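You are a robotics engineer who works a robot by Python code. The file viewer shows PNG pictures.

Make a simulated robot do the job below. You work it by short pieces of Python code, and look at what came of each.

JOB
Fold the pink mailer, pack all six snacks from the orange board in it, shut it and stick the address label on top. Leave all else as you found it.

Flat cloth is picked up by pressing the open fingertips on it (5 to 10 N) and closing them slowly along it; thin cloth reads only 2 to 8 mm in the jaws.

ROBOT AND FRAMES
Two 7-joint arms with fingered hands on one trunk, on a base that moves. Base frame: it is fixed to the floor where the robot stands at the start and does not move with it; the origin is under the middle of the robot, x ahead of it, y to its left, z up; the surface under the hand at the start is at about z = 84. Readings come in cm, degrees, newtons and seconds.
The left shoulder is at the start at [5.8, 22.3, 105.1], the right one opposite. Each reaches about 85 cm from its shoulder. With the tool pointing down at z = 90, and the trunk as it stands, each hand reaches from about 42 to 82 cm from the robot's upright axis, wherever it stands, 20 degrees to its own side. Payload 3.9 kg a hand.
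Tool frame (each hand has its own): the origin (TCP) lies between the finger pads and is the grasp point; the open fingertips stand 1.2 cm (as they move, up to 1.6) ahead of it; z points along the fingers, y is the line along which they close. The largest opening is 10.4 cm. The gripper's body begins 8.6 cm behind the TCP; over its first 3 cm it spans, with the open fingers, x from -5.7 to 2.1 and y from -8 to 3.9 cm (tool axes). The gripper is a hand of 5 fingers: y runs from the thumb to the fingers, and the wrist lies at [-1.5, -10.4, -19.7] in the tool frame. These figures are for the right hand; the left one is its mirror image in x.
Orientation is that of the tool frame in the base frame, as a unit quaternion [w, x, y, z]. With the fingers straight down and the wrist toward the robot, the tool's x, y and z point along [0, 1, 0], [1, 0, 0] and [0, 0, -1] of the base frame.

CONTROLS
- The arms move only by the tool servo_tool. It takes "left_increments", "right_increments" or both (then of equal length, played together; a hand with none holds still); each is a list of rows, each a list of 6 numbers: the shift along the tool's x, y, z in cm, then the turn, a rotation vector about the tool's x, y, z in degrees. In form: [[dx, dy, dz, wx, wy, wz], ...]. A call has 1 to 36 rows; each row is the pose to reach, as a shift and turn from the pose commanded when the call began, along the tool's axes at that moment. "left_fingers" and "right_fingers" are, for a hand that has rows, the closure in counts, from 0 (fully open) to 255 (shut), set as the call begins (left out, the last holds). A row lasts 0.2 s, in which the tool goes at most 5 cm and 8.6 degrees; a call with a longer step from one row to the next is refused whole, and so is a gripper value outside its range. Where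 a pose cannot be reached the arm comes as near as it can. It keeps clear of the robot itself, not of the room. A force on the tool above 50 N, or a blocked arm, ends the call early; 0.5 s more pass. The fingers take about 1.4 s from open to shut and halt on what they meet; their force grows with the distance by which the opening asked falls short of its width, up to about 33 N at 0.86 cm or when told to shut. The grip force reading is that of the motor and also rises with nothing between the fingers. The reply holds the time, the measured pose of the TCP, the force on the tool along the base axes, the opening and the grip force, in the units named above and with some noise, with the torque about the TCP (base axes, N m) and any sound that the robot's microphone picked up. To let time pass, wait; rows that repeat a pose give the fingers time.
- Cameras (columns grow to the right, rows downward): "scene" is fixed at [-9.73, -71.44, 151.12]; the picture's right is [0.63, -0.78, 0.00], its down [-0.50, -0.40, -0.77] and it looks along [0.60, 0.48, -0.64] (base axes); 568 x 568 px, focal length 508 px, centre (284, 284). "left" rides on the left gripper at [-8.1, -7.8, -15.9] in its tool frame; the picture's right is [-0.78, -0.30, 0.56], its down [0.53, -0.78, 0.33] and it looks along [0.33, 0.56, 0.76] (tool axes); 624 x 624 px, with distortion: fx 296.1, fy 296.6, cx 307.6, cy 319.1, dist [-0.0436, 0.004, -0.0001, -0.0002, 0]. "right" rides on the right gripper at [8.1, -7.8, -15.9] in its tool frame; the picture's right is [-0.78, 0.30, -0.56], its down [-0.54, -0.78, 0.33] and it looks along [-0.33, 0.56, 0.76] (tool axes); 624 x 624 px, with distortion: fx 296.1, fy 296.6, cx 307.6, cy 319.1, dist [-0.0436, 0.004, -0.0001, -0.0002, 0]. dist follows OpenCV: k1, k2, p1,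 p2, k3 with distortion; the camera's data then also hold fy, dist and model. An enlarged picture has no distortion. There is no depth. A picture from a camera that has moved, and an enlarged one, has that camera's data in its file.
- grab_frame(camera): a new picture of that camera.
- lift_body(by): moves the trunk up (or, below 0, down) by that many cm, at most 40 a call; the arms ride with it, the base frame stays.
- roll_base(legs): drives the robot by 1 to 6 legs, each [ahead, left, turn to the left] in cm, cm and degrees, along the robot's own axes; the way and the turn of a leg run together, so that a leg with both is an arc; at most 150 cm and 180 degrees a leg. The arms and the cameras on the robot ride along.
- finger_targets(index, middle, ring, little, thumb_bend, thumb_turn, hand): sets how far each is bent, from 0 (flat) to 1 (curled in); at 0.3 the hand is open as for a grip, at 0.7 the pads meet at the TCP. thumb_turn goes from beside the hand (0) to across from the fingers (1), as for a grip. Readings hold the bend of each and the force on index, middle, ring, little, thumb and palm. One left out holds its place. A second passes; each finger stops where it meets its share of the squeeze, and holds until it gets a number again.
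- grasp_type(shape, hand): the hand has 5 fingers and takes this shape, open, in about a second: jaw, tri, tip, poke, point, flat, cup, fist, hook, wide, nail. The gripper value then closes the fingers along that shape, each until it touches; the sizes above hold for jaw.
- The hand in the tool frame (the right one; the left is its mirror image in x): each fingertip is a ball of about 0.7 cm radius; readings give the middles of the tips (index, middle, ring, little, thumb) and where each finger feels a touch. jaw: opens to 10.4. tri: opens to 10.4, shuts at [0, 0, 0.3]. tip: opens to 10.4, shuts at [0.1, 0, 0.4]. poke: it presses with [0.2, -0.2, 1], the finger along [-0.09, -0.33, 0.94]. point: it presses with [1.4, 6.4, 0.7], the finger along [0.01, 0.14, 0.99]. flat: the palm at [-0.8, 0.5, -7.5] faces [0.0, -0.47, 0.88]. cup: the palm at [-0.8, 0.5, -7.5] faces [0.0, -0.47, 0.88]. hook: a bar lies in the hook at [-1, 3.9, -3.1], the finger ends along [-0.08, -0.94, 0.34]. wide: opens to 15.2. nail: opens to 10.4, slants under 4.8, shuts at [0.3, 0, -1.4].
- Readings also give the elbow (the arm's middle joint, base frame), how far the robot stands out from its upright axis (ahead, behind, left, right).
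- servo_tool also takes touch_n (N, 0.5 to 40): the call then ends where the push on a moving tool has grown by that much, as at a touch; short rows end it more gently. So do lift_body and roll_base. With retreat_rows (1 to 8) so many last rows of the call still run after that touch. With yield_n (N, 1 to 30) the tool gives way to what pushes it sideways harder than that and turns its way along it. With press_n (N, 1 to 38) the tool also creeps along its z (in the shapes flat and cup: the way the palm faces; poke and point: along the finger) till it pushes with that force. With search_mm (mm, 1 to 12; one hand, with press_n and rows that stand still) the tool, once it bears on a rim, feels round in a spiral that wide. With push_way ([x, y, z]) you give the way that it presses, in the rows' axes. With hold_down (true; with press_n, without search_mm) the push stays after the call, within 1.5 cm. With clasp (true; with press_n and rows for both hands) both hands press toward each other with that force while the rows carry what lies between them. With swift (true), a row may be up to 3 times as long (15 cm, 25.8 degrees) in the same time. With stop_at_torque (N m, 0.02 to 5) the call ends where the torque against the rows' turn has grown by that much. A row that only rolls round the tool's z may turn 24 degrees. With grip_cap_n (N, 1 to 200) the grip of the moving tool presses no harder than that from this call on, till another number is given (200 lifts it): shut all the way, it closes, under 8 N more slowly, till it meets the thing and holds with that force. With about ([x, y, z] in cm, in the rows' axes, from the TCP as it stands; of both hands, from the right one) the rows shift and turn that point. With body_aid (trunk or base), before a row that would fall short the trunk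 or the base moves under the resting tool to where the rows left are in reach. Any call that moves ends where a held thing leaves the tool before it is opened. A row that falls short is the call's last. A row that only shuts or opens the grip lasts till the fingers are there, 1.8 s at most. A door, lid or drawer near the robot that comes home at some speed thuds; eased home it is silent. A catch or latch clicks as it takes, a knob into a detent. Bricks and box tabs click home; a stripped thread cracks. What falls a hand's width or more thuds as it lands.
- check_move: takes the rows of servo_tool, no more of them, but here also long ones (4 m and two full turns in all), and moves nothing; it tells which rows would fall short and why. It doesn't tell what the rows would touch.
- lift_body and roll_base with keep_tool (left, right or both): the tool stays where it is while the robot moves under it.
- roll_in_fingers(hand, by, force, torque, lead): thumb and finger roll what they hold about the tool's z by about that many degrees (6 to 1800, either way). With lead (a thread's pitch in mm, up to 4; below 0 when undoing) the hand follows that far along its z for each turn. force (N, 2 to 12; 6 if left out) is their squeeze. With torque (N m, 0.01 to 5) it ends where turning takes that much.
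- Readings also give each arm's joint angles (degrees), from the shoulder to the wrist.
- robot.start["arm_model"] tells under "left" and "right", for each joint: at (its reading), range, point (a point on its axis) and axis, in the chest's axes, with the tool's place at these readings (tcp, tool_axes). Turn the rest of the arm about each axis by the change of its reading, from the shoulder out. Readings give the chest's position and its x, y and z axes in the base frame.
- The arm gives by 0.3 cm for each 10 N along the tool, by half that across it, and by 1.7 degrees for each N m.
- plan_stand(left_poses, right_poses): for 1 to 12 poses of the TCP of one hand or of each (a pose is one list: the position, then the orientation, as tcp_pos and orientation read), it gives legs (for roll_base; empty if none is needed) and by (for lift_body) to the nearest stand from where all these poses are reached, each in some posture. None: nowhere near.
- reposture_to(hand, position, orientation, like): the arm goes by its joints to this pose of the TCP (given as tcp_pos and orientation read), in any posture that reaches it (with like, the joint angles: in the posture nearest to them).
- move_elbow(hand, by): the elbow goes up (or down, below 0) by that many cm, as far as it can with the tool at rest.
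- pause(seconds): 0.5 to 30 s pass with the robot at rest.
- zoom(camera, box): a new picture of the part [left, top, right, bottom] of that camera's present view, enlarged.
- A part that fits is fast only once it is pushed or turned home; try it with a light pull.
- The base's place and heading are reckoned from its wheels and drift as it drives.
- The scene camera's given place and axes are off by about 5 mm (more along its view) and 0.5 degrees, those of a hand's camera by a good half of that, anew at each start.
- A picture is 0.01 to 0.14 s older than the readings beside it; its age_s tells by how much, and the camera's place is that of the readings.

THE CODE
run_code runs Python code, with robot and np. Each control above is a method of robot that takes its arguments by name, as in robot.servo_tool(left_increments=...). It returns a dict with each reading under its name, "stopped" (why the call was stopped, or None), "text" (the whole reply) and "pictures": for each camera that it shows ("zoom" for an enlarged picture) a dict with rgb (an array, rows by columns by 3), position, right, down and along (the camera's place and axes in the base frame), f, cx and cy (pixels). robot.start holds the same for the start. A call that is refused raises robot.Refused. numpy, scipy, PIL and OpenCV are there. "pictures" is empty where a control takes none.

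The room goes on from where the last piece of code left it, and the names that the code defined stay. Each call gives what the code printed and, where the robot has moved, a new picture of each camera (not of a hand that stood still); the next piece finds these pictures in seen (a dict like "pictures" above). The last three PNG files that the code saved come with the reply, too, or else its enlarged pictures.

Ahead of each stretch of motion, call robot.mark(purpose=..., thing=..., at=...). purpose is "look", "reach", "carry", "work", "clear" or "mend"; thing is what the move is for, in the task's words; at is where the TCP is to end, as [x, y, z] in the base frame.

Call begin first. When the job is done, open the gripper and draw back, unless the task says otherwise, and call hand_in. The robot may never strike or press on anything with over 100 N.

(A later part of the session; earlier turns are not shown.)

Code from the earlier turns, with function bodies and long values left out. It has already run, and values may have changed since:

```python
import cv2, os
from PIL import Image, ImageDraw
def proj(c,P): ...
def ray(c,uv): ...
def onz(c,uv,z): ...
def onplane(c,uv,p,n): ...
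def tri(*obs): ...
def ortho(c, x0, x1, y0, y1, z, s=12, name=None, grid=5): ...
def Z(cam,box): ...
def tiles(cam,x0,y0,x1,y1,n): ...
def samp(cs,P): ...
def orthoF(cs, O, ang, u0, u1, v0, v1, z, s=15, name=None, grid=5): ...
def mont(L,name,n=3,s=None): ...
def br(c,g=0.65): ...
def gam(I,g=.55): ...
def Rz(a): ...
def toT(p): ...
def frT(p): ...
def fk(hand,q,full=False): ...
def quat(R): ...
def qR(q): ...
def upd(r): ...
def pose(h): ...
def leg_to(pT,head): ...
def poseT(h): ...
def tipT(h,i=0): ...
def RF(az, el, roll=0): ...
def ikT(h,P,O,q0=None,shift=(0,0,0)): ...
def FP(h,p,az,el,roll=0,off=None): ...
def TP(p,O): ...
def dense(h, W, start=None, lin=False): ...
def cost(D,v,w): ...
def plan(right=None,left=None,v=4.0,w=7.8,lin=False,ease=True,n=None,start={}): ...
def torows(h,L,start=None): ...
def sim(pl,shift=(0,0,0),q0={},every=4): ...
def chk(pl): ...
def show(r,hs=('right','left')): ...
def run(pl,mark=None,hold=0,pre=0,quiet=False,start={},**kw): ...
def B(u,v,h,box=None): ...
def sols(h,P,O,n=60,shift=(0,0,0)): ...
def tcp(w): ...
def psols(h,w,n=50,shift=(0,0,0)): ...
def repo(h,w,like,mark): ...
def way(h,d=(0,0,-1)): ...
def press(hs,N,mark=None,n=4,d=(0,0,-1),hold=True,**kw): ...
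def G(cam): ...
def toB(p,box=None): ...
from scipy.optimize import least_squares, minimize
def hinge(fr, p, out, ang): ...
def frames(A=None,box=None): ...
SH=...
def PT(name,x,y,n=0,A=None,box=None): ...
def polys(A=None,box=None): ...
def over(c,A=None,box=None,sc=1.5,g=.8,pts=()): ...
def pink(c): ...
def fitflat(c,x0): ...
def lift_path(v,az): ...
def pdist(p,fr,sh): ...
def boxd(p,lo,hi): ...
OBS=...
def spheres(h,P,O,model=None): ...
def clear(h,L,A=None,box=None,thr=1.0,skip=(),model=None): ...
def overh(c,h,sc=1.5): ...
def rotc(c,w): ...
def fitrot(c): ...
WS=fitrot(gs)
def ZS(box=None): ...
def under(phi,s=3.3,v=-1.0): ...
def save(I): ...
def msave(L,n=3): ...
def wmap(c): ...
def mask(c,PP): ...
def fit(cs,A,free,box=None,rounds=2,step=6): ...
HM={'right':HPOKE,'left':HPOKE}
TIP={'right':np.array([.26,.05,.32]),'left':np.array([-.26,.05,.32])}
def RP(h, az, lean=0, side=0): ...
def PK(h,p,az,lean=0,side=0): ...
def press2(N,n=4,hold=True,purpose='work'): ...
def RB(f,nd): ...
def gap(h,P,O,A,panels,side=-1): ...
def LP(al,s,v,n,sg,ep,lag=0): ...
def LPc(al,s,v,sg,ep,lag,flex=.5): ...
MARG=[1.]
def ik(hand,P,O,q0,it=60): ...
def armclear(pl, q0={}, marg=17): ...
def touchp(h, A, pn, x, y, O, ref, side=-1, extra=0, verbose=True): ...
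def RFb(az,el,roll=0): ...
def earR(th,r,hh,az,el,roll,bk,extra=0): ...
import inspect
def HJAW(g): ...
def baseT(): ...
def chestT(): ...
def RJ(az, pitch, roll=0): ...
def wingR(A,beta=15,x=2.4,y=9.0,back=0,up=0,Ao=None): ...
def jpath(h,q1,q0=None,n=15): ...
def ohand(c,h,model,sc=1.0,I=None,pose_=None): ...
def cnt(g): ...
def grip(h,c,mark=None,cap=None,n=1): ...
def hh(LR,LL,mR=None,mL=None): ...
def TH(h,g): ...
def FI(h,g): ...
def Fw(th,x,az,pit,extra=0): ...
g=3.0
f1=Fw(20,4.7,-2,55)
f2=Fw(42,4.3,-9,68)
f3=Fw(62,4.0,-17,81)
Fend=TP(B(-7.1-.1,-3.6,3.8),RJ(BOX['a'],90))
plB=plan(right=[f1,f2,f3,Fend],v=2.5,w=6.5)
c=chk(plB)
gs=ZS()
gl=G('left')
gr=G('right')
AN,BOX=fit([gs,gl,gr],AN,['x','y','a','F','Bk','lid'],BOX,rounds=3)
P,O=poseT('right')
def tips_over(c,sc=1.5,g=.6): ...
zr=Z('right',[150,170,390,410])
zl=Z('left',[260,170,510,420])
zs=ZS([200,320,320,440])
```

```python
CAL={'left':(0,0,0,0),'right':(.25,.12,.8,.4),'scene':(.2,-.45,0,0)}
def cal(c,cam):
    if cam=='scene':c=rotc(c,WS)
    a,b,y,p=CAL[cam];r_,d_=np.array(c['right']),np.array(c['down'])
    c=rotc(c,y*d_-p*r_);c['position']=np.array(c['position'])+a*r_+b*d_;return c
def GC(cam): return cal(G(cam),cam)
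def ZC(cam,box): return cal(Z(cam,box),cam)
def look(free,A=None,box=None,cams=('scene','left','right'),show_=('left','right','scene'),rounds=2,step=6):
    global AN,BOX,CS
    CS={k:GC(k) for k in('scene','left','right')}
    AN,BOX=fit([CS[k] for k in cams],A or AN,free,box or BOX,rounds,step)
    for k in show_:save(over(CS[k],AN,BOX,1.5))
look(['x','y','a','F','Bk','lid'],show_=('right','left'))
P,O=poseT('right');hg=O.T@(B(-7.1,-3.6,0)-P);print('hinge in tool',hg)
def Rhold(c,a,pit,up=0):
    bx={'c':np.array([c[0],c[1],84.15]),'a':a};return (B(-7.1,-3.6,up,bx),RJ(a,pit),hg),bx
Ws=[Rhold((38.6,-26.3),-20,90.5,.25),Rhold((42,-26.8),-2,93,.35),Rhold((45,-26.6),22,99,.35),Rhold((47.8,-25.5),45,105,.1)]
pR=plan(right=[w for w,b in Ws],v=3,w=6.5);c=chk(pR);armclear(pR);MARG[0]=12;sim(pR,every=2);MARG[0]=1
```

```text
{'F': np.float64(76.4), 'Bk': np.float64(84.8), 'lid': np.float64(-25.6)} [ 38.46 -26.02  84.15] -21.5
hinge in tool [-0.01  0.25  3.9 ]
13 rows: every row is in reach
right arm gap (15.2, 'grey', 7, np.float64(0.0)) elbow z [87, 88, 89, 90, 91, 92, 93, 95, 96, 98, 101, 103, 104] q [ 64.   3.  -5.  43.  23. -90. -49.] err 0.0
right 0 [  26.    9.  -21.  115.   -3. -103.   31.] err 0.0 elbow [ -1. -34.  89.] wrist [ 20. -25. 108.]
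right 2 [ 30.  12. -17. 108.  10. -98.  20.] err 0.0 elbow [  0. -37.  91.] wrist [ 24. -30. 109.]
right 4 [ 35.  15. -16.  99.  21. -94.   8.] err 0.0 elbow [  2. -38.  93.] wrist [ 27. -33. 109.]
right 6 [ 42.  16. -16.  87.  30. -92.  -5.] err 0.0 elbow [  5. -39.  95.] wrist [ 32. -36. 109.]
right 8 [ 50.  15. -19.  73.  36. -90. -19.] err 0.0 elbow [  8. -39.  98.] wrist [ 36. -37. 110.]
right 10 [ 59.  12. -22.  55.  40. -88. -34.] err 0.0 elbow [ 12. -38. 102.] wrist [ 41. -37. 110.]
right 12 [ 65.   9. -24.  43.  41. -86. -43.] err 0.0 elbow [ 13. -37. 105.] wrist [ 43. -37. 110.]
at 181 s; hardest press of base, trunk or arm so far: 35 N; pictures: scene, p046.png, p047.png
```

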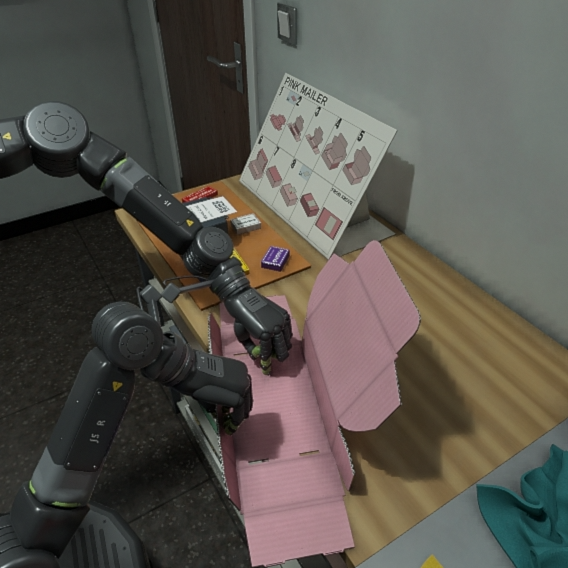

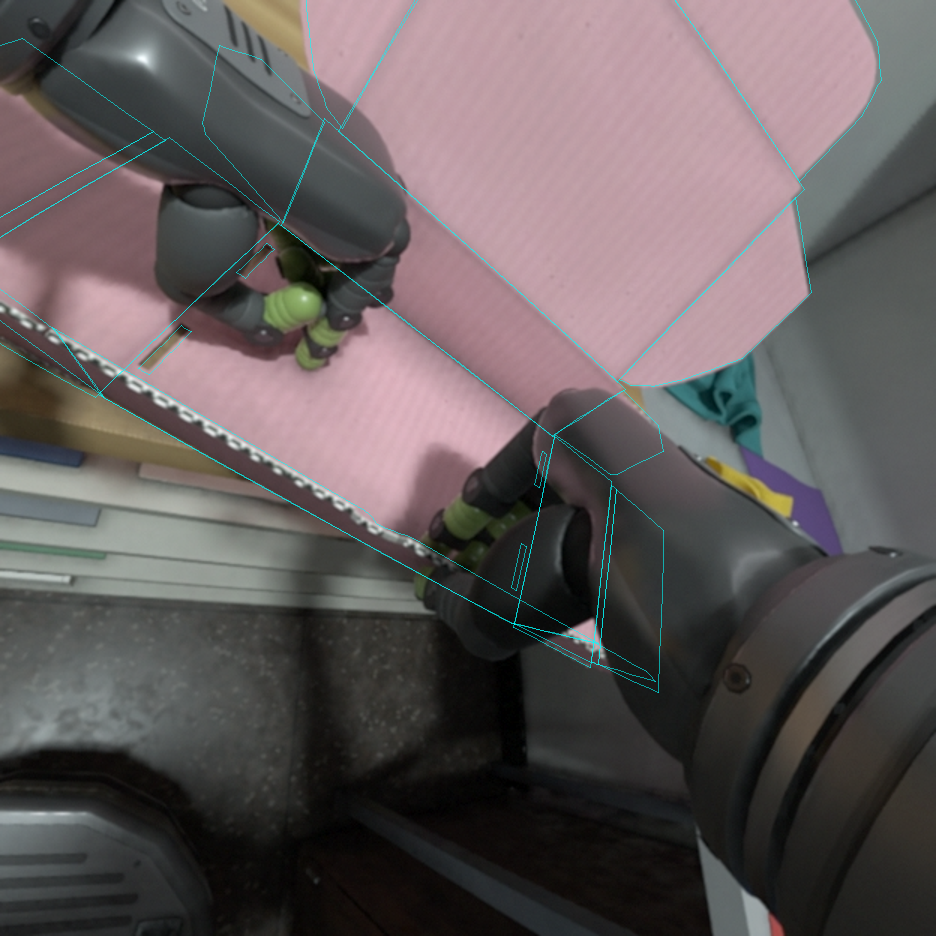

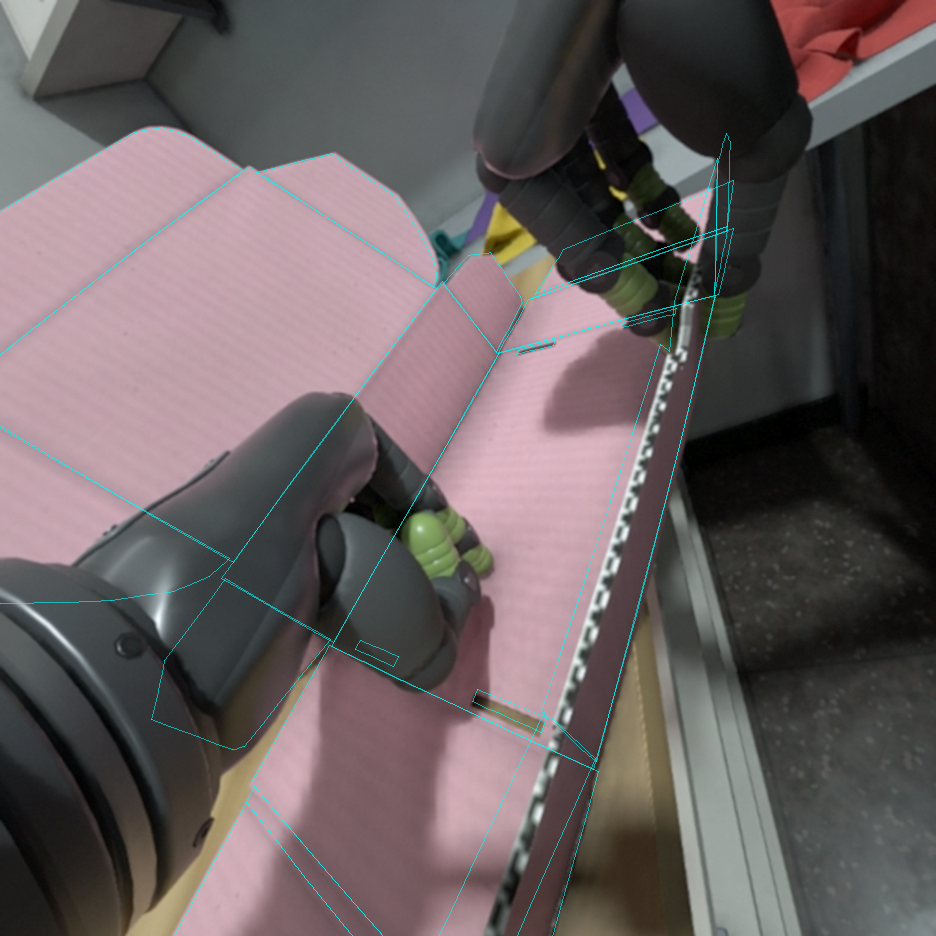

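```python
def boxfrom(P,O,hg,loc):
    x=O[:,0];a=np.degrees(np.arctan2(x[1],x[0]))-90;p=P+O@hg;c=p-Rz(a)@np.array(loc);c[2]=84.15;return {'c':c,'a':a}
def clearm(h,L,boxes,A,thr=1.5,skip=(),model=None):
    res={}
    for k,(P,O) in enumerate(L):
        F=frames(A,boxes[k])
        for n,c,r in spheres(h,P,O,model):
            for pn in F:
                if pn in skip or pn[0]=='t':continue
                d=pdist(c,F[pn],SH[pn])-r-.1
                if d<res.get((n,pn),(thr,))[0]:res[(n,pn)]=(round(float(d),1),k)
            for on,(lo,hi) in OBS.items():
                d=boxd(c,lo,hi)-r
                if d<res.get((n,on),(thr,))[0]:res[(n,on)]=(round(float(d),1),k)
    print(h,{a+'/'+b:v for (a,b),v in sorted(res.items(),key=lambda t:t[1][0])})
t0=tipT('left')
wl=[PK('left',t0+np.array([0,.5,4]),-74),PK('left',(39.5,-14,94.5),-70),PK('left',(38,-5,95.5),-58),PK('left',(41.5,0,93.5),-45,20)]
pR=plan(right=[w for w,b in Ws],n=14);pL=plan(left=wl,n=13)
LR=[poseT('right')]*3+pR['right'];LL=pL['left']+[pL['left'][-1]]*4
bxs=[boxfrom(P,O,hg,(-7.1,-3.6,0)) for P,O in LR]
clearm('left',LL,bxs,dict(AN,F=85),thr=2.5);hh(LR,LL,HJAW(0))
pl={'right':LR,'left':LL};c=chk(pl);armclear(pl)
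for b in bxs[::2]:
    PP=np.vstack([p for k,p in polys(dict(AN,F=85),b).items() if k in('rL','rR','eBL','eFL','sL')]);print(b['c'][:2].round(1),round(b['a']),'v range',PP[:,1].min().round(1),PP[PP[:,0]>37][:,1].max().round(1))
```

```text
left {'tip/floor': (1.6, 0), 'knuck/Bk': (1.8, 0), 'knuck/lid': (1.8, 0), 'tip/table': (1.9, 0), 'thumb/F': (2.2, 0), 'thumb/eFL': (2.2, 0)}
hand-hand gap (2.7, 'cam', 'cam', 1)
17 rows: every row is in reach
right arm gap (15.1, 'grey', 10, np.float64(0.0)) elbow z [87, 87, 87, 87, 88, 89, 89, 90, 91, 92, 94, 95, 97, 99, 101, 103, 104] q [ 64.   3.  -5.  43.  23. -90. -49.] err 0.0
left arm gap (10.2, 'disp', 12, np.float64(1.0)) elbow z [118, 120, 122, 124, 124, 125, 125, 124, 123, 122, 118, 116, 114, 114, 114, 114, 114] q [  85.   57. -111.  105.  -57.  -15.  142.] err 0.0
[ 38.5 -26.2] -23 v range -51.3 -1.0
[ 38.5 -26.2] -23 v range -51.3 -1.0
[ 39.5 -26.5] -14 v range -51.9 -1.2
[ 41.8 -26.8] -3 v range -51.6 -2.7
[ 43.3 -26.9] 8 v range -52.0 -1.7
[ 44.5 -26.8] 18 v range -52.1 -1.4
[ 45.8 -26.2] 29 v range -50.9 -1.6
[ 47.1 -25.7] 39 v range -48.8 -6.3
[ 47.8 -25.5] 45 v range -47.5 -6.5
at 181 s; hardest press of base, trunk or arm so far: 35 N; pictures: scene
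```

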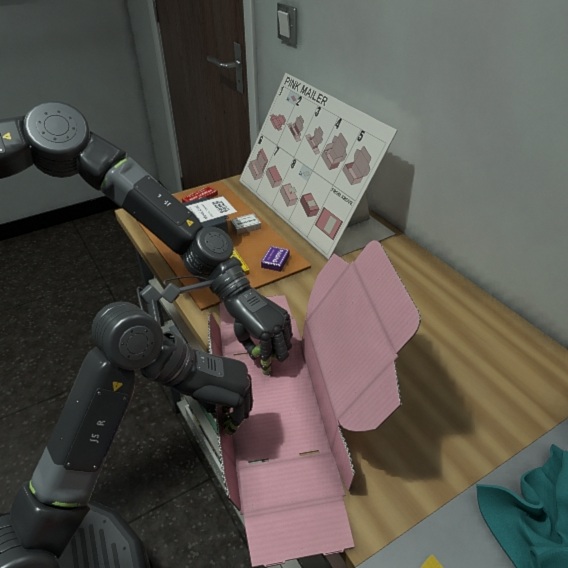

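```python
wl=[PK('left',t0+np.array([0,.6,4.5]),-81),PK('left',(40,-14,95),-74),PK('left',(38.5,-5,96),-58),PK('left',(41.5,0,94),-45,20)]
pL=plan(left=wl,n=13);LL=pL['left']+[pL['left'][-1]]*4
clearm('left',LL,bxs,dict(AN,F=85),thr=2);hh(LR,LL,HJAW(0))
pl={'right':LR,'left':LL};c=chk(pl)
if 'every row' in c['text']:
    r=run(pl,('carry','pink mailer'));print(r['right_fingertips'],r['right_moment'])
    look(['x','y','a','F','Bk','lid'],dict(AN,F=88),boxfrom(*poseT('right'),hg,(-7.1,-3.6,0)),rounds=3)
```

```text
left {'tip/floor': (1.6, 0), 'knuck/Bk': (1.7, 0), 'knuck/lid': (1.7, 0), 'tip/table': (1.8, 0)}
hand-hand gap (4.0, 'cam', 'cam', 0)
17 rows: every row is in reach
t 185.0 stopped: None []
right tcpT [ 45.84 -32.42  88.12] indexT [ 45.3  -32.12  87.87] F_T [-2.15  0.42  5.7 ] ff [24.0, 2.5, 0.2, 0.0, 27.5, 0.0] gap 0.01 
   q [65.6, 10.1, -25.4, 43.3, 43.1, -86.5, -42.1] elbowT [ 13.45 -36.91 105.07]
left tcpT [41.53  0.6  93.42] indexT [41.47  0.35 93.2 ] F_T [-0.42  0.6   0.2 ] ff [0.0, 0.0, 0.0, 0.0, 0.1, 0.0] gap 0.0 
   q [65.3, 58.8, -85.2, 105.6, -16.7, -7.9, 93.0] elbowT [ 11.6   40.54 109.71]
  | right_touch: [[0.6, -0.41, 0.35], [-1.04, -0.81, 0.08], -, -, [0.08, -0.95, -0.03]]
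  | left joints allow a turn about the tool's z of: [280.0, -160.0]
  | right joints allow a turn about the tool's z of: [120.0, -10.0]
  | hardest press of base, trunk or arm so far: 35 N
  | stops so far: 1
[[0.59, -0.1, 0.29], [-1.14, -0.31, 0.03], [-2.58, -0.7, -0.23], [-4.33, 0.08, -1.25], [0.23, -1.38, 0.13]] [0.06, -0.1, -0.16]
{'F': np.float64(90.5), 'Bk': np.float64(82.1), 'lid': np.float64(-23.9)} [ 48.64 -25.47  84.15] 35.0
at 185 s; hardest press of base, trunk or arm so far: 35 N; pictures: scene, right, left, p048.png, p049.png, p050.png
```

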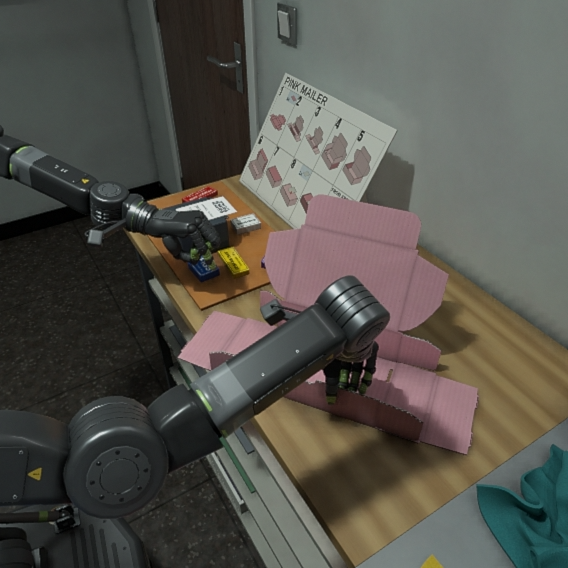

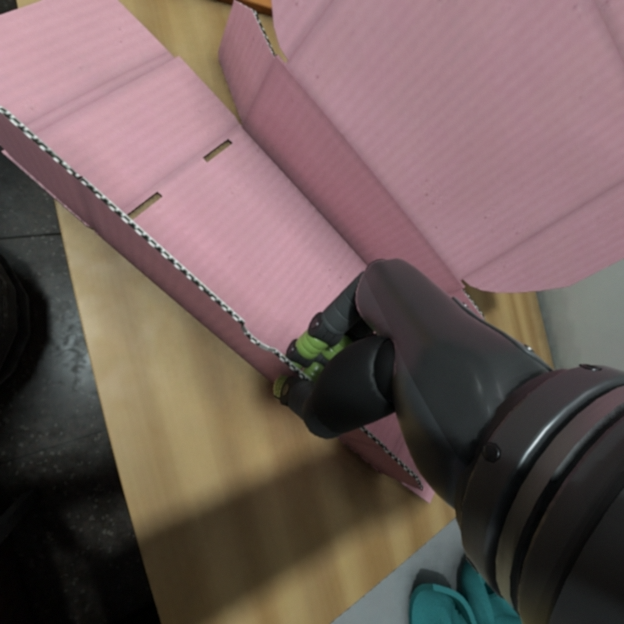

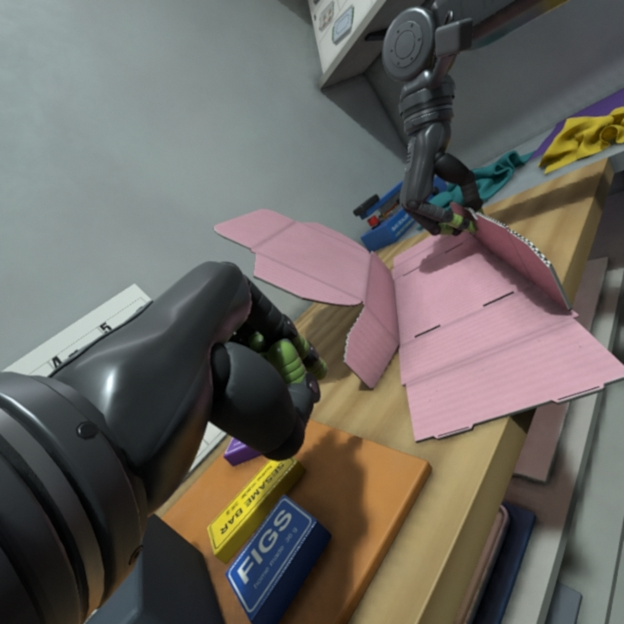

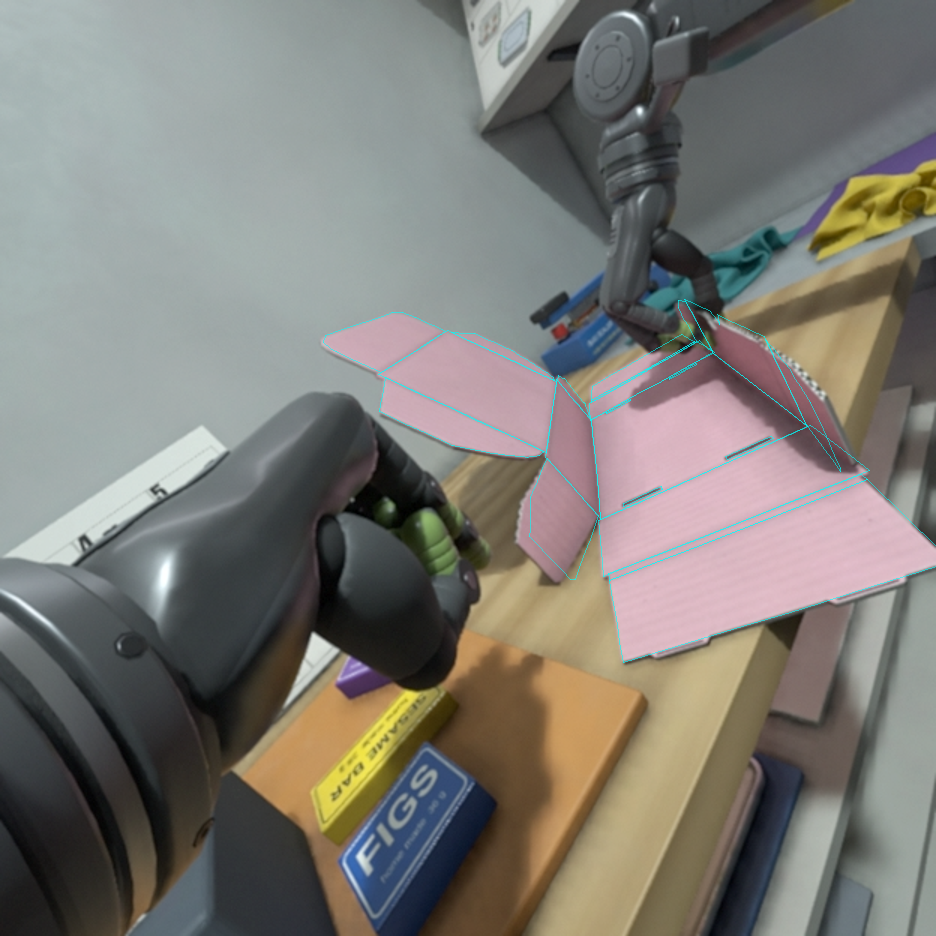

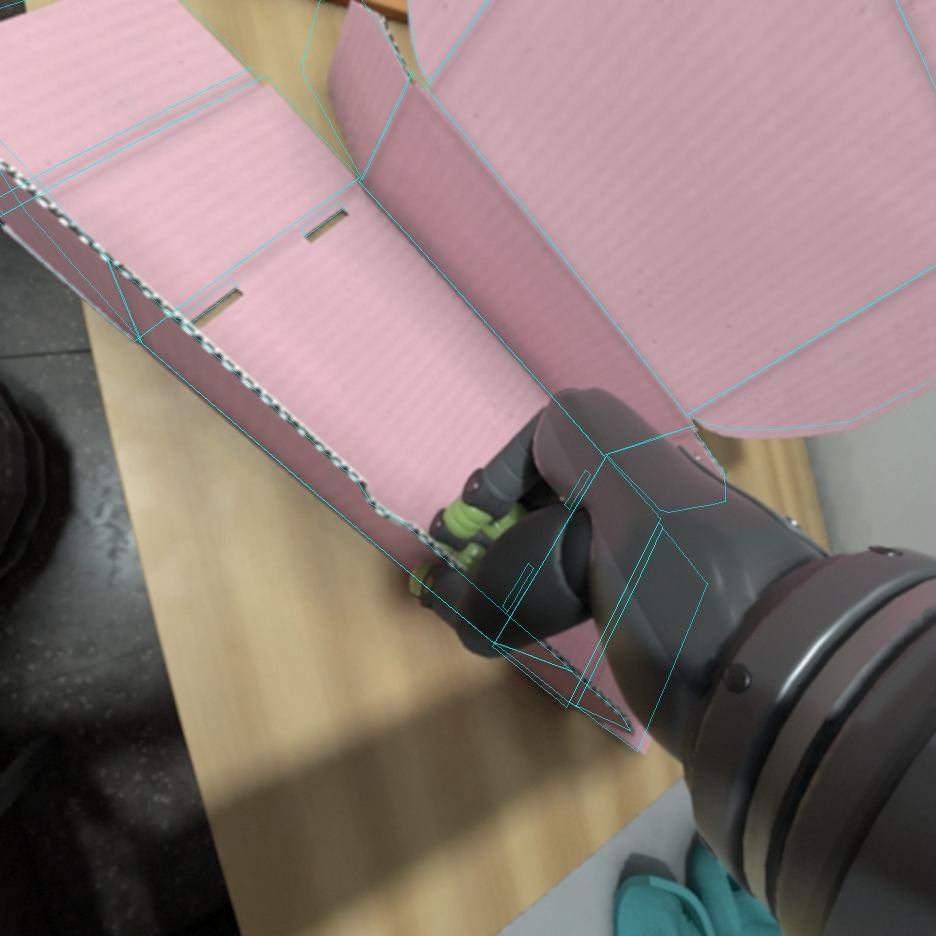

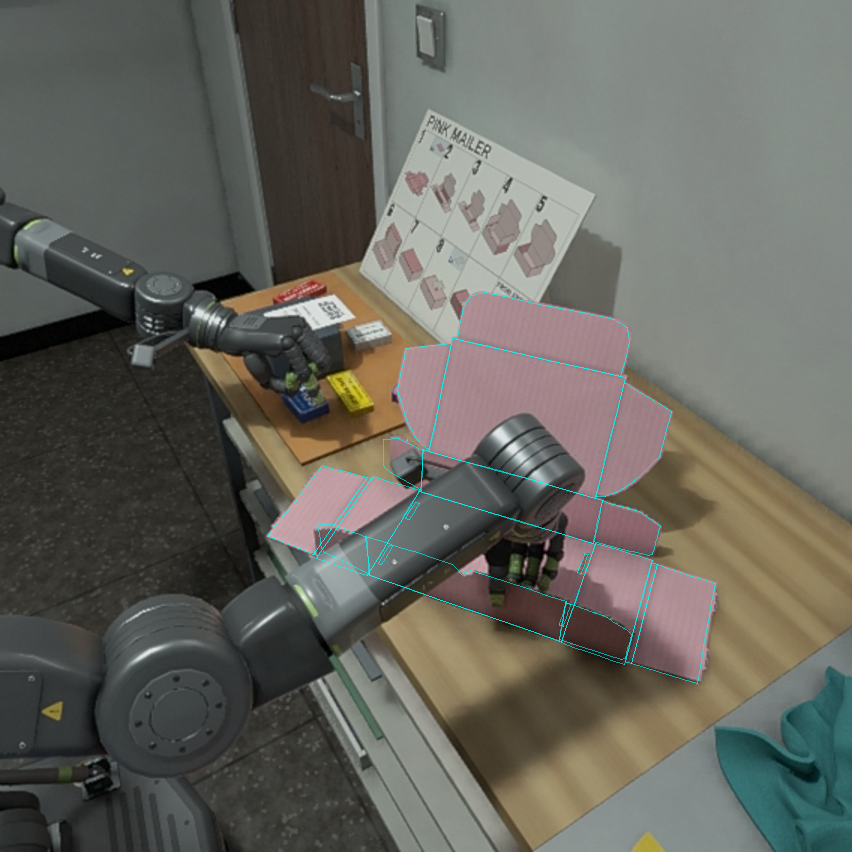

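```python
r=press(('right',),12,('work','pink mailer'),n=3);print(r['right_fingertips'])
def ortho_box(c,u0,u1,v0,v1,h=0,s=30,box=None,g=.8):
    b=box or BOX;U,V=np.meshgrid(np.arange(u1,u0,-1/s),np.arange(v1,v0,-1/s),indexing='ij')
    P=b['c']+np.stack([U,V,np.full_like(U,h)],-1)@Rz(b['a']).T
    uv=proj(c,frT(P.reshape(-1,3))).reshape(U.shape+(2,)).astype(np.float32)-.5
    im=cv2.remap(c['rgb'],uv[...,0],uv[...,1],cv2.INTER_CUBIC)
    I=Image.fromarray((255*(im/255.)**g).astype(np.uint8));D=ImageDraw.Draw(I,'RGBA')
    for k,p in polys(AN,b).items():
        if 'slot' in k or k=='floor':
            q=np.array([toB(x,b) for x in p]);D.polygon([((v1-x[1])*s,(u1-x[0])*s) for x in q],outline=(0,255,255,200))
    return I
look(['x','y','a','F','Bk','lid','eBL','eFL'],show_=('left',),rounds=3)
msave([ortho_box(CS[k],-9,9,4,18,s=32) for k in('left','right')],2)
```

```text
t 185.8 stopped: None []
right tcpT [ 45.88 -32.38  88.09] indexT [ 45.25 -32.06  87.87] F_T [-2.08 -0.72 10.8 ] ff [23.7, 3.1, 0.3, 0.1, 28.5, 0.1] gap 0.01 
   q [65.6, 10.0, -25.4, 43.2, 43.0, -86.2, -42.1] elbowT [ 13.55 -37.11 105.01]
  | left_mean force: [-0.36, 0.07, -0.35]
  | right_mean force: [-1.43, 1.2, 9.0]
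  | right_touch: [[0.56, -0.47, 0.3], [-0.88, -0.7, 0.18], -, -, [0.04, -1.05, -0.02]]
  | right joints allow a turn about the tool's z of: [120.0, -10.0]
  | hardest press of base, trunk or arm so far: 35 N
  | stops so far: 1
[[0.67, -0.16, 0.27], [-0.98, -0.36, 0.12], [-2.58, -0.7, -0.23], [-4.33, 0.08, -1.25], [0.23, -1.38, 0.13]]
{'F': np.float64(93.7), 'Bk': np.float64(82.2), 'lid': np.float64(-24.2), 'eBL': np.float64(-32.8), 'eFL': np.float64(19.1)} [ 48.59 -25.48  84.15] 35.2
at 186 s; hardest press of base, trunk or arm so far: 35 N; pictures: scene, p051.png, p052.png
```

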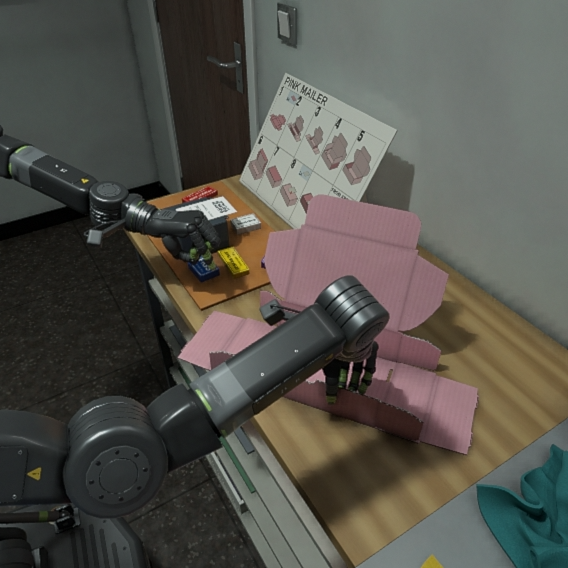

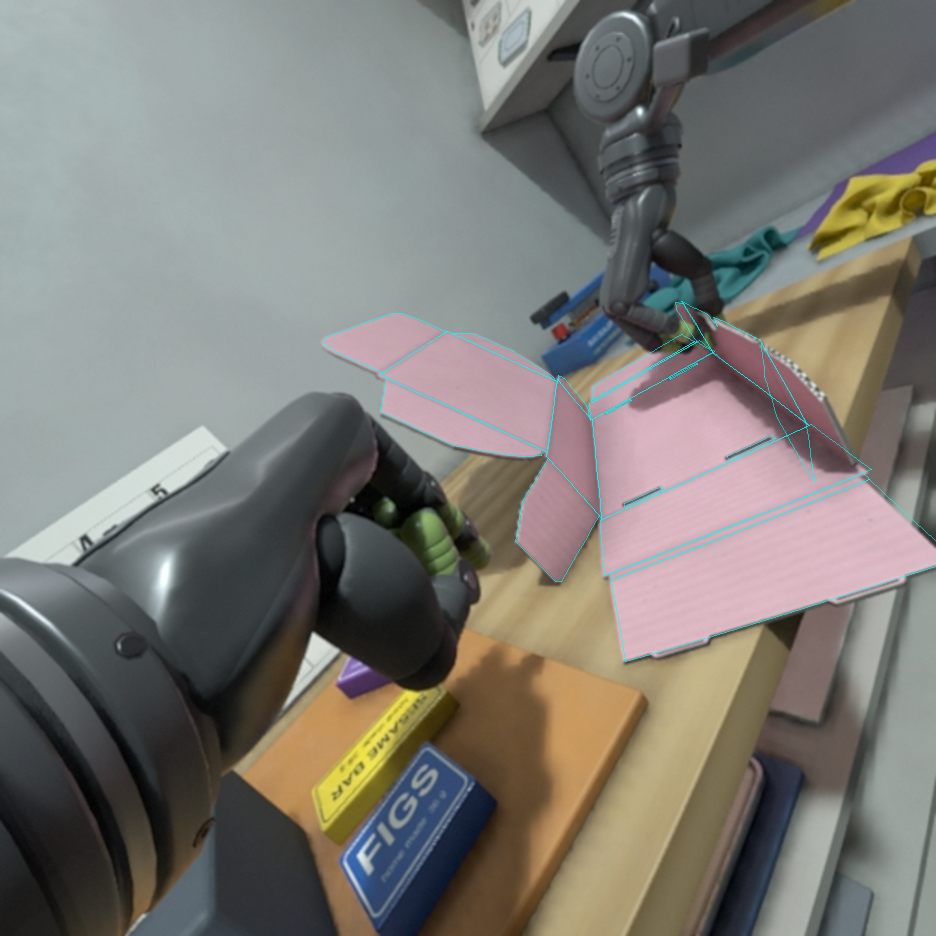

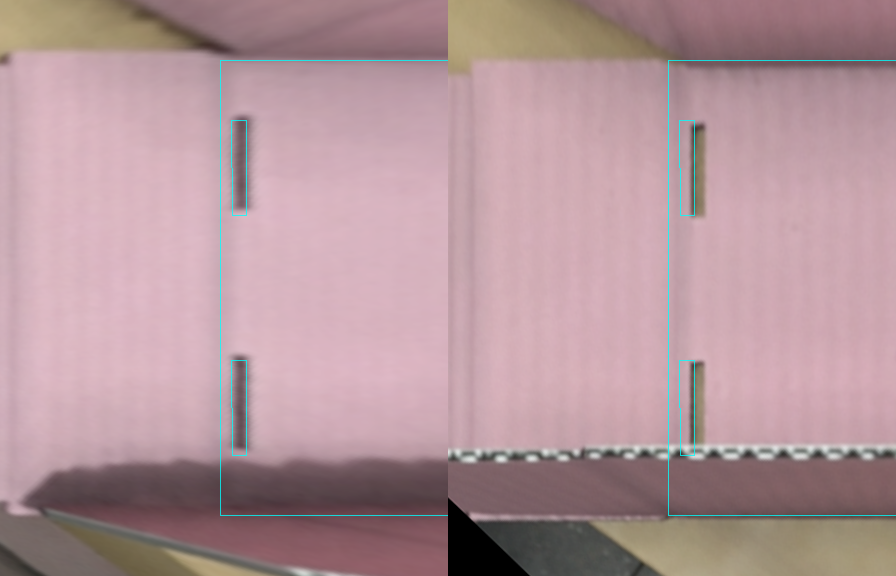

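```python
AN.update(eFL=0,F=89)
def allgap(h,P,O,A,skip=(),model=None,other=None):
    F=frames(A);best=(9,'')
    S=spheres(h,P,O,model)
    for n,c,r in S:
        for pn in F:
            if pn in skip or pn[0]=='t':continue
            if np.linalg.norm(c-F[pn][0])>32:continue
            d=pdist(c,F[pn],SH[pn])-r-.1
            if d<best[0]:best=(d,n+'/'+pn)
        for on,(lo,hi) in OBS.items():
            d=boxd(c,lo,hi)-r
            if d<best[0]:best=(d,n+'/'+on)
    return best
def earpose(h,pn,th,r,hh,azb,lean,side,A0,extra=0,verbose=True):
    A=dict(A0,**{pn:th});O=RP(h,azb+BOX['a'],lean,side)
    sg=np.sign(SH[pn][3][1]);p=PT(pn,r,sg*hh,0,A);nn=frames(A)[pn][3]
    g=gap(h,p-O@TIP[h],O,A,(pn,),-1)[pn];w=(p+nn*(g[0]+extra)*1,O,TIP[h])
    w=(p+nn*(g[0]-extra),O,TIP[h]);cl=allgap(h,*tcp(w),A,skip=(pn,))
    if verbose:print(pn,th,'contact',g[1],'off %.2f'%g[0],'tip',toB(w[0]).round(1),'other %.1f %s'%cl)
    return w,A
for th,az,ln,sd in[(-33,-100,15,0),(-33,-90,25,0),(-33,-90,25,15),(-33,-80,35,10),(-33,-110,25,10),(0,-90,25,0),(0,-90,25,-10),(45,-85,25,-10),(90,-75,25,0),(120,-60,25,0),(145,-45,25,0),(145,-45,15,0),(145,-60,15,10)]:
    print(az,ln,sd,end=' ');earpose('left','eBL',th,5.3,2.6,az,ln,sd,AN)
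```

```text
-100 15 0 eBL -33 contact dip off -1.36 tip [11.4 14.6  2. ] other -0.0 J6/disp
-90 25 0 eBL -33 contact dip off -1.59 tip [11.6 14.4  2. ] other -0.9 J6/disp
-90 25 15 eBL -33 contact dip off -1.93 tip [11.9 14.2  2. ] other 0.9 J6/disp
-80 35 10 eBL -33 contact dip off -2.04 tip [12.  14.2  1.9] other -0.5 J6/board
-110 25 10 eBL -33 contact dip off -1.60 tip [11.6 14.4  2. ] other -2.9 J6/disp
-90 25 0 eBL 0 contact dip off -1.19 tip [ 8.6 16.2  2.4] other 1.4 J6/disp
-90 25 -10 eBL 0 contact dip off -0.90 tip [ 8.3 16.2  2.5] other 0.4 J6/disp
-85 25 -10 eBL 45 contact tip off -0.85 tip [ 4.3 15.2  3. ] other 2.1 knuck/wL
-75 25 0 eBL 90 contact tip off -0.85 tip [ 2.2 11.7  3.3] other 1.0 knuck/wL
-60 25 0 eBL 120 contact tip off -0.85 tip [2.5 8.9 3.3] other 0.9 knuck/wL
-45 25 0 eBL 145 contact tip off -0.85 tip [3.8 7.  3.1] other 0.5 knuck/wL
-45 15 0 eBL 145 contact tip off -0.85 tip [3.8 7.  3.1] other -0.0 knuck/wL
-60 15 10 eBL 145 contact knuck off -1.69 tip [3.1 7.5 3.2] other 0.5 knuck/Bk
at 186 s; hardest press of base, trunk or arm so far: 35 N; pictures: none, as the robot has not moved
```

```python
def contact(h,P,O,A,pn):
    o,ex,ey,nn=frames(A)[pn];out=[]
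    for n,c,r in spheres(h,P,O):
        d=c-o;s=cv2.pointPolygonTest(np.array(SH[pn],np.float32),(float(d@ex),float(d@ey)),True)
        if s>-r*.95: out.append((-(d@nn)-np.sqrt(r*r-min(s,0)**2)-.15,n,d@ex,abs(d@ey)))
    return sorted(out)
def optear(h,pn,th,nom,A0,r=5.2,hh=2.6,want=1.6,wt=(1,1,1)):
    def f(x):
        w,A=earpose(h,pn,th,r,hh,*x,A0,verbose=False);P,O=tcp(w);cl=allgap(h,P,O,A,skip=(pn,))[0];C=contact(h,P,O,A,pn)
        ot=min([c[0] for c in C if c[1] not in('tip','dip')]+[1])
        return 30*max(0,want-cl)**2+30*max(0,.4-ot)**2+np.sum(np.array(wt)*((np.array(x)-nom)/20)**2)
    x=minimize(f,nom,method='Nelder-Mead',options=dict(initial_simplex=np.array(nom)+np.vstack([np.zeros(3),np.eye(3)*10]),xatol=1,fatol=.02,maxfev=80)).x
    print(np.round(x),end=' ');return earpose(h,pn,th,r,hh,*x,A0),x
for th,nom in[(-33,(-85,22,5)),(0,(-85,22,0)),(45,(-80,22,-5)),(90,(-70,25,0)),(120,(-58,28,0)),(145,(-48,30,0))]: optear('left','eBL',th,np.array(nom,float),AN)
for th,nom in[(0,(-70,10,0)),(45,(-75,15,0)),(90,(-85,20,0)),(120,(-95,20,0)),(145,(-100,20,0))]: optear('left','eFL',th,np.array(nom,float),dict(AN,eBL=70),hh=3.5,r=5)
```

```text
[-83.  23.  -0.] eBL -33 contact dip off -1.63 tip [11.6 14.3  2. ] other 1.4 tip/table
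[-85.  22.   0.] eBL 0 contact dip off -1.25 tip [ 8.7 16.   2.4] other 1.8 tip/table
[-80.  22.  -5.] eBL 45 contact tip off -0.85 tip [ 4.4 15.1  3. ] other 2.0 knuck/wL
[-68.  27.   2.] eBL 90 contact tip off -0.85 tip [ 2.3 11.7  3.3] other 1.6 knuck/wL
[-55.  30.   3.] eBL 120 contact tip off -0.85 tip [2.6 9.  3.2] other 1.6 knuck/wL
[-35.  21.  12.] eBL 145 contact tip off -0.85 tip [3.8 7.1 3.1] other 1.6 wrist/eFL
[-70.  10.   0.] eFL 0 contact dip off -0.95 tip [-8.1 15.8  3.5] other 2.8 tip/sL
[-75.  15.   0.] eFL 45 contact tip off -0.84 tip [-4.2 15.   3.6] other 2.7 tip/sL
[-79.  18.  24.] eFL 90 contact tip off -0.84 tip [-2.2 11.7  3.6] other 1.6 knuck/eBL
[-95.  20.   0.] eFL 120 contact tip off -0.85 tip [-2.4  9.1  3.6] other 1.9 knuck/eBL
[-100.   20.    0.] eFL 145 contact tip off -0.85 tip [-3.6  7.2  3.6] other 2.7 tip/floor
at 186 s; hardest press of base, trunk or arm so far: 35 N; pictures: none, as the robot has not moved
```

```python
def PKb(h,u,v,hh,az,lean=0,side=0): return PK(h,B(u,v,hh),az+BOX['a'],lean,side)
E=[earpose('left','eBL',th,r,hh,az,ln,sd,dict(AN,Bk=bk),extra=ex)[0] for th,r,hh,az,ln,sd,bk,ex in[(-33,5.0,2.9,-83,22,0,82,.6),(0,5.0,2.6,-84,22,0,85,0),(22,5.0,2.5,-82,22,-3,86,0),(45,5.0,2.4,-80,22,-5,86,0),(68,5.0,2.3,-74,24,-2,85,0),(90,5.0,2.2,-68,27,2,83,0),(120,4.9,2.2,-56,29,3,80,0),(145,4.8,2.3,-46,29,6,78,0)]]
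ap=PKb('left',12.6,19.5,4.5,-82,21,0)
pA=plan(left=[ap,E[0]],v=3.5);pB=plan(left=E[1:],v=2.2,start={'left':tcp(E[0])})
clear('left',pA['left'],AN,thr=1.2);clear('left',pB['left'],AN,thr=1.2,skip=('eBL',))
pl={'left':pA['left']+pB['left']};hh([poseT('right')],pl['left'],HJAW(0));c=chk(pl);armclear(pl);MARG[0]=17;sim(pl,every=3);MARG[0]=1
```

```text
eBL -33 contact dip off -1.62 tip [12.  13.8  2.2] other 0.8 mcp/wL
eBL 0 contact dip off -1.18 tip [ 8.5 15.8  2.5] other 1.9 tip/table
eBL 22 contact tip off -0.85 tip [ 6.2 15.8  2.6] other 1.7 tip/sL
eBL 45 contact tip off -0.85 tip [ 4.3 15.   2.6] other 1.8 tip/sL
eBL 68 contact tip off -0.85 tip [ 3.  13.5  2.7] other 1.5 knuck/wL
eBL 90 contact tip off -0.85 tip [ 2.4 11.7  2.8] other 1.4 knuck/wL
eBL 120 contact tip off -0.85 tip [2.9 9.1 3. ] other 1.4 knuck/wL
eBL 145 contact tip off -0.86 tip [4.2 7.4 3. ] other 0.9 knuck/Bk
left clear<1.2: {'thumb/eBL': (0.2, 5), 'dip/eBL': (0.3, 4), 'J6/disp': (0.5, 3), 'tip/eBL': (0.8, 3), 'mcp/wL': (0.8, 5), 'pip/eBL': (0.9, 5)}
left clear<1.2: {'knuck/Bk': (0.6, 10), 'knuck/wL': (0.7, 10), 'knuck/lid': (1.0, 10)}
hand-hand gap (10.4, 'imcp', 'prox', 16)
17 rows: every row is in reach
left arm gap (0.8, 'disp', 3, np.float64(1.0)) elbow z [108, 106, 104, 102, 101, 101, 101, 101, 101, 100, 99, 97, 95, 94, 93, 93, 93] q [ 42.   9. -64.  79. -44. -52.  82.] err 0.0
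left 0 [ 63.  56. -83. 101. -18.  -5.  93.] err 0.0 elbow [ 12.  40. 108.] wrist [ 31.  17. 101.]
left 3 [ 55.  39. -71.  77. -23.   7.  89.] err 0.0 elbow [ 15.  32. 102.] wrist [37. 13. 95.]
left 6 [ 54.  35. -71.  74. -24.   7.  88.] err 0.0 elbow [ 16.  30. 101.] wrist [38. 11. 94.]
left 9 [ 51.  38. -73.  88. -23.  -5.  90.] err 0.0 elbow [ 14.  32. 101.] wrist [32.  8. 94.]
left 12 [ 43.  26. -67.  91. -35. -30.  85.] err 0.0 elbow [13. 26. 96.] wrist [27. -1. 93.]
left 15 [ 42.  11. -65.  80. -44. -50.  83.] err 0.0 elbow [13. 18. 94.] wrist [27. -9. 93.]
left 16 [ 42.   9. -64.  79. -44. -52.  82.] err 0.0 elbow [13. 17. 94.] wrist [ 27. -10.  93.]
at 186 s; hardest press of base, trunk or arm so far: 35 N; pictures: scene
```

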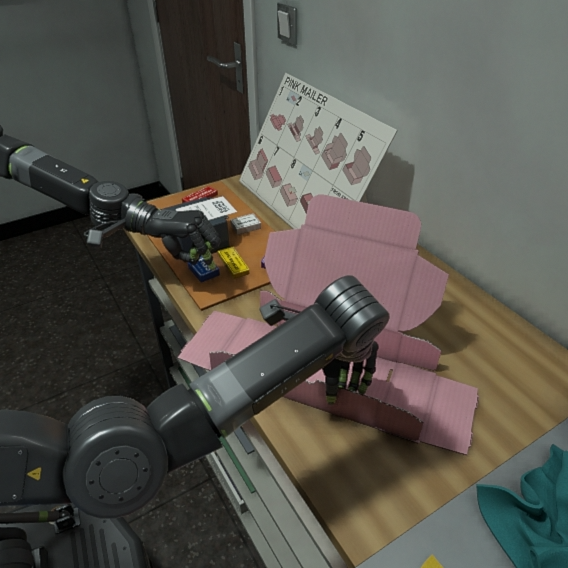

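```python
E[0]=earpose('left','eBL',-33,5.3,2.9,-76,22,3,dict(AN,Bk=82),extra=.5)[0];E[1]=earpose('left','eBL',0,5.1,2.6,-79,22,0,dict(AN,Bk=85))[0]
ap=PKb('left',12.9,19,4.6,-76,20,2)
pA=plan(left=[ap,E[0]],v=3.5);pB=plan(left=E[1:],v=2.2,start={'left':tcp(E[0])})
clear('left',pA['left'],AN,thr=2);pl={'left':pA['left']+pB['left']};c=chk(pl);armclear(pl)
if 'every row' in c['text']:
    r=run(pl,('work','pink mailer left back ear'));print(toB(tipT('left')),toT(r['right_force']))
    look(['x','y','a','Bk','lid','eBL'],dict(AN,eBL=140),show_=('left','right'))
```

```text
eBL -33 contact dip off -1.74 tip [12.2 14.1  2.2] other 0.8 mcp/wL
eBL 0 contact dip off -1.24 tip [ 8.6 16.   2.5] other 1.9 tip/table
left clear<2: {'dip/eBL': (0.3, 4), 'thumb/eBL': (0.3, 5), 'pip/eBL': (0.7, 5), 'mcp/wL': (0.8, 5), 'tip/eBL': (1.0, 3), 'knuck/eBL': (1.3, 5), 'tip/table': (1.6, 5), 'prox/wL': (1.7, 5), 'knuck/wL': (1.8, 5), 'thumb/table': (1.9, 5)}
17 rows: every row is in reach
left arm gap (3.5, 'disp', 3, np.float64(1.0)) elbow z [108, 107, 105, 103, 101, 101, 101, 101, 101, 100, 99, 97, 96, 94, 94, 94, 94] q [ 44.  10. -67.  79. -43. -53.  84.] err 0.0
t 190.5 stopped: None []
left tcpT [ 47.7  -16.68  87.27] indexT [ 47.97 -16.92  87.2 ] F_T [-1.24  0.84  1.1 ] ff [0.8, 0.0, 0.1, 0.1, 0.0, 0.0] gap 0.0 
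   q [43.6, 9.8, -66.2, 78.2, -43.3, -52.7, 83.8] elbowT [13.23 16.59 94.3 ]
  | left_touch: [[0.25, 0.3, 0.97], -, -, -, -]
  | right_touch: [[0.58, -0.46, 0.33], [-0.89, -0.86, 0.29], -, -, [0.07, -1.03, 0.01]]
  | left joints allow a turn about the tool's z of: [110.0, -60.0]
  | hardest press of base, trunk or arm so far: 35 N
  | stops so far: 1
[4.42 7.37 3.05] [-2.21  2.73 11.5 ]
{'Bk': np.float64(76.1), 'lid': np.float64(-26.1), 'eBL': np.float64(145.5)} [ 48.74 -25.74  84.15] 35.3
at 191 s; hardest press of base, trunk or arm so far: 35 N; pictures: scene, left, p053.png, p054.png
```

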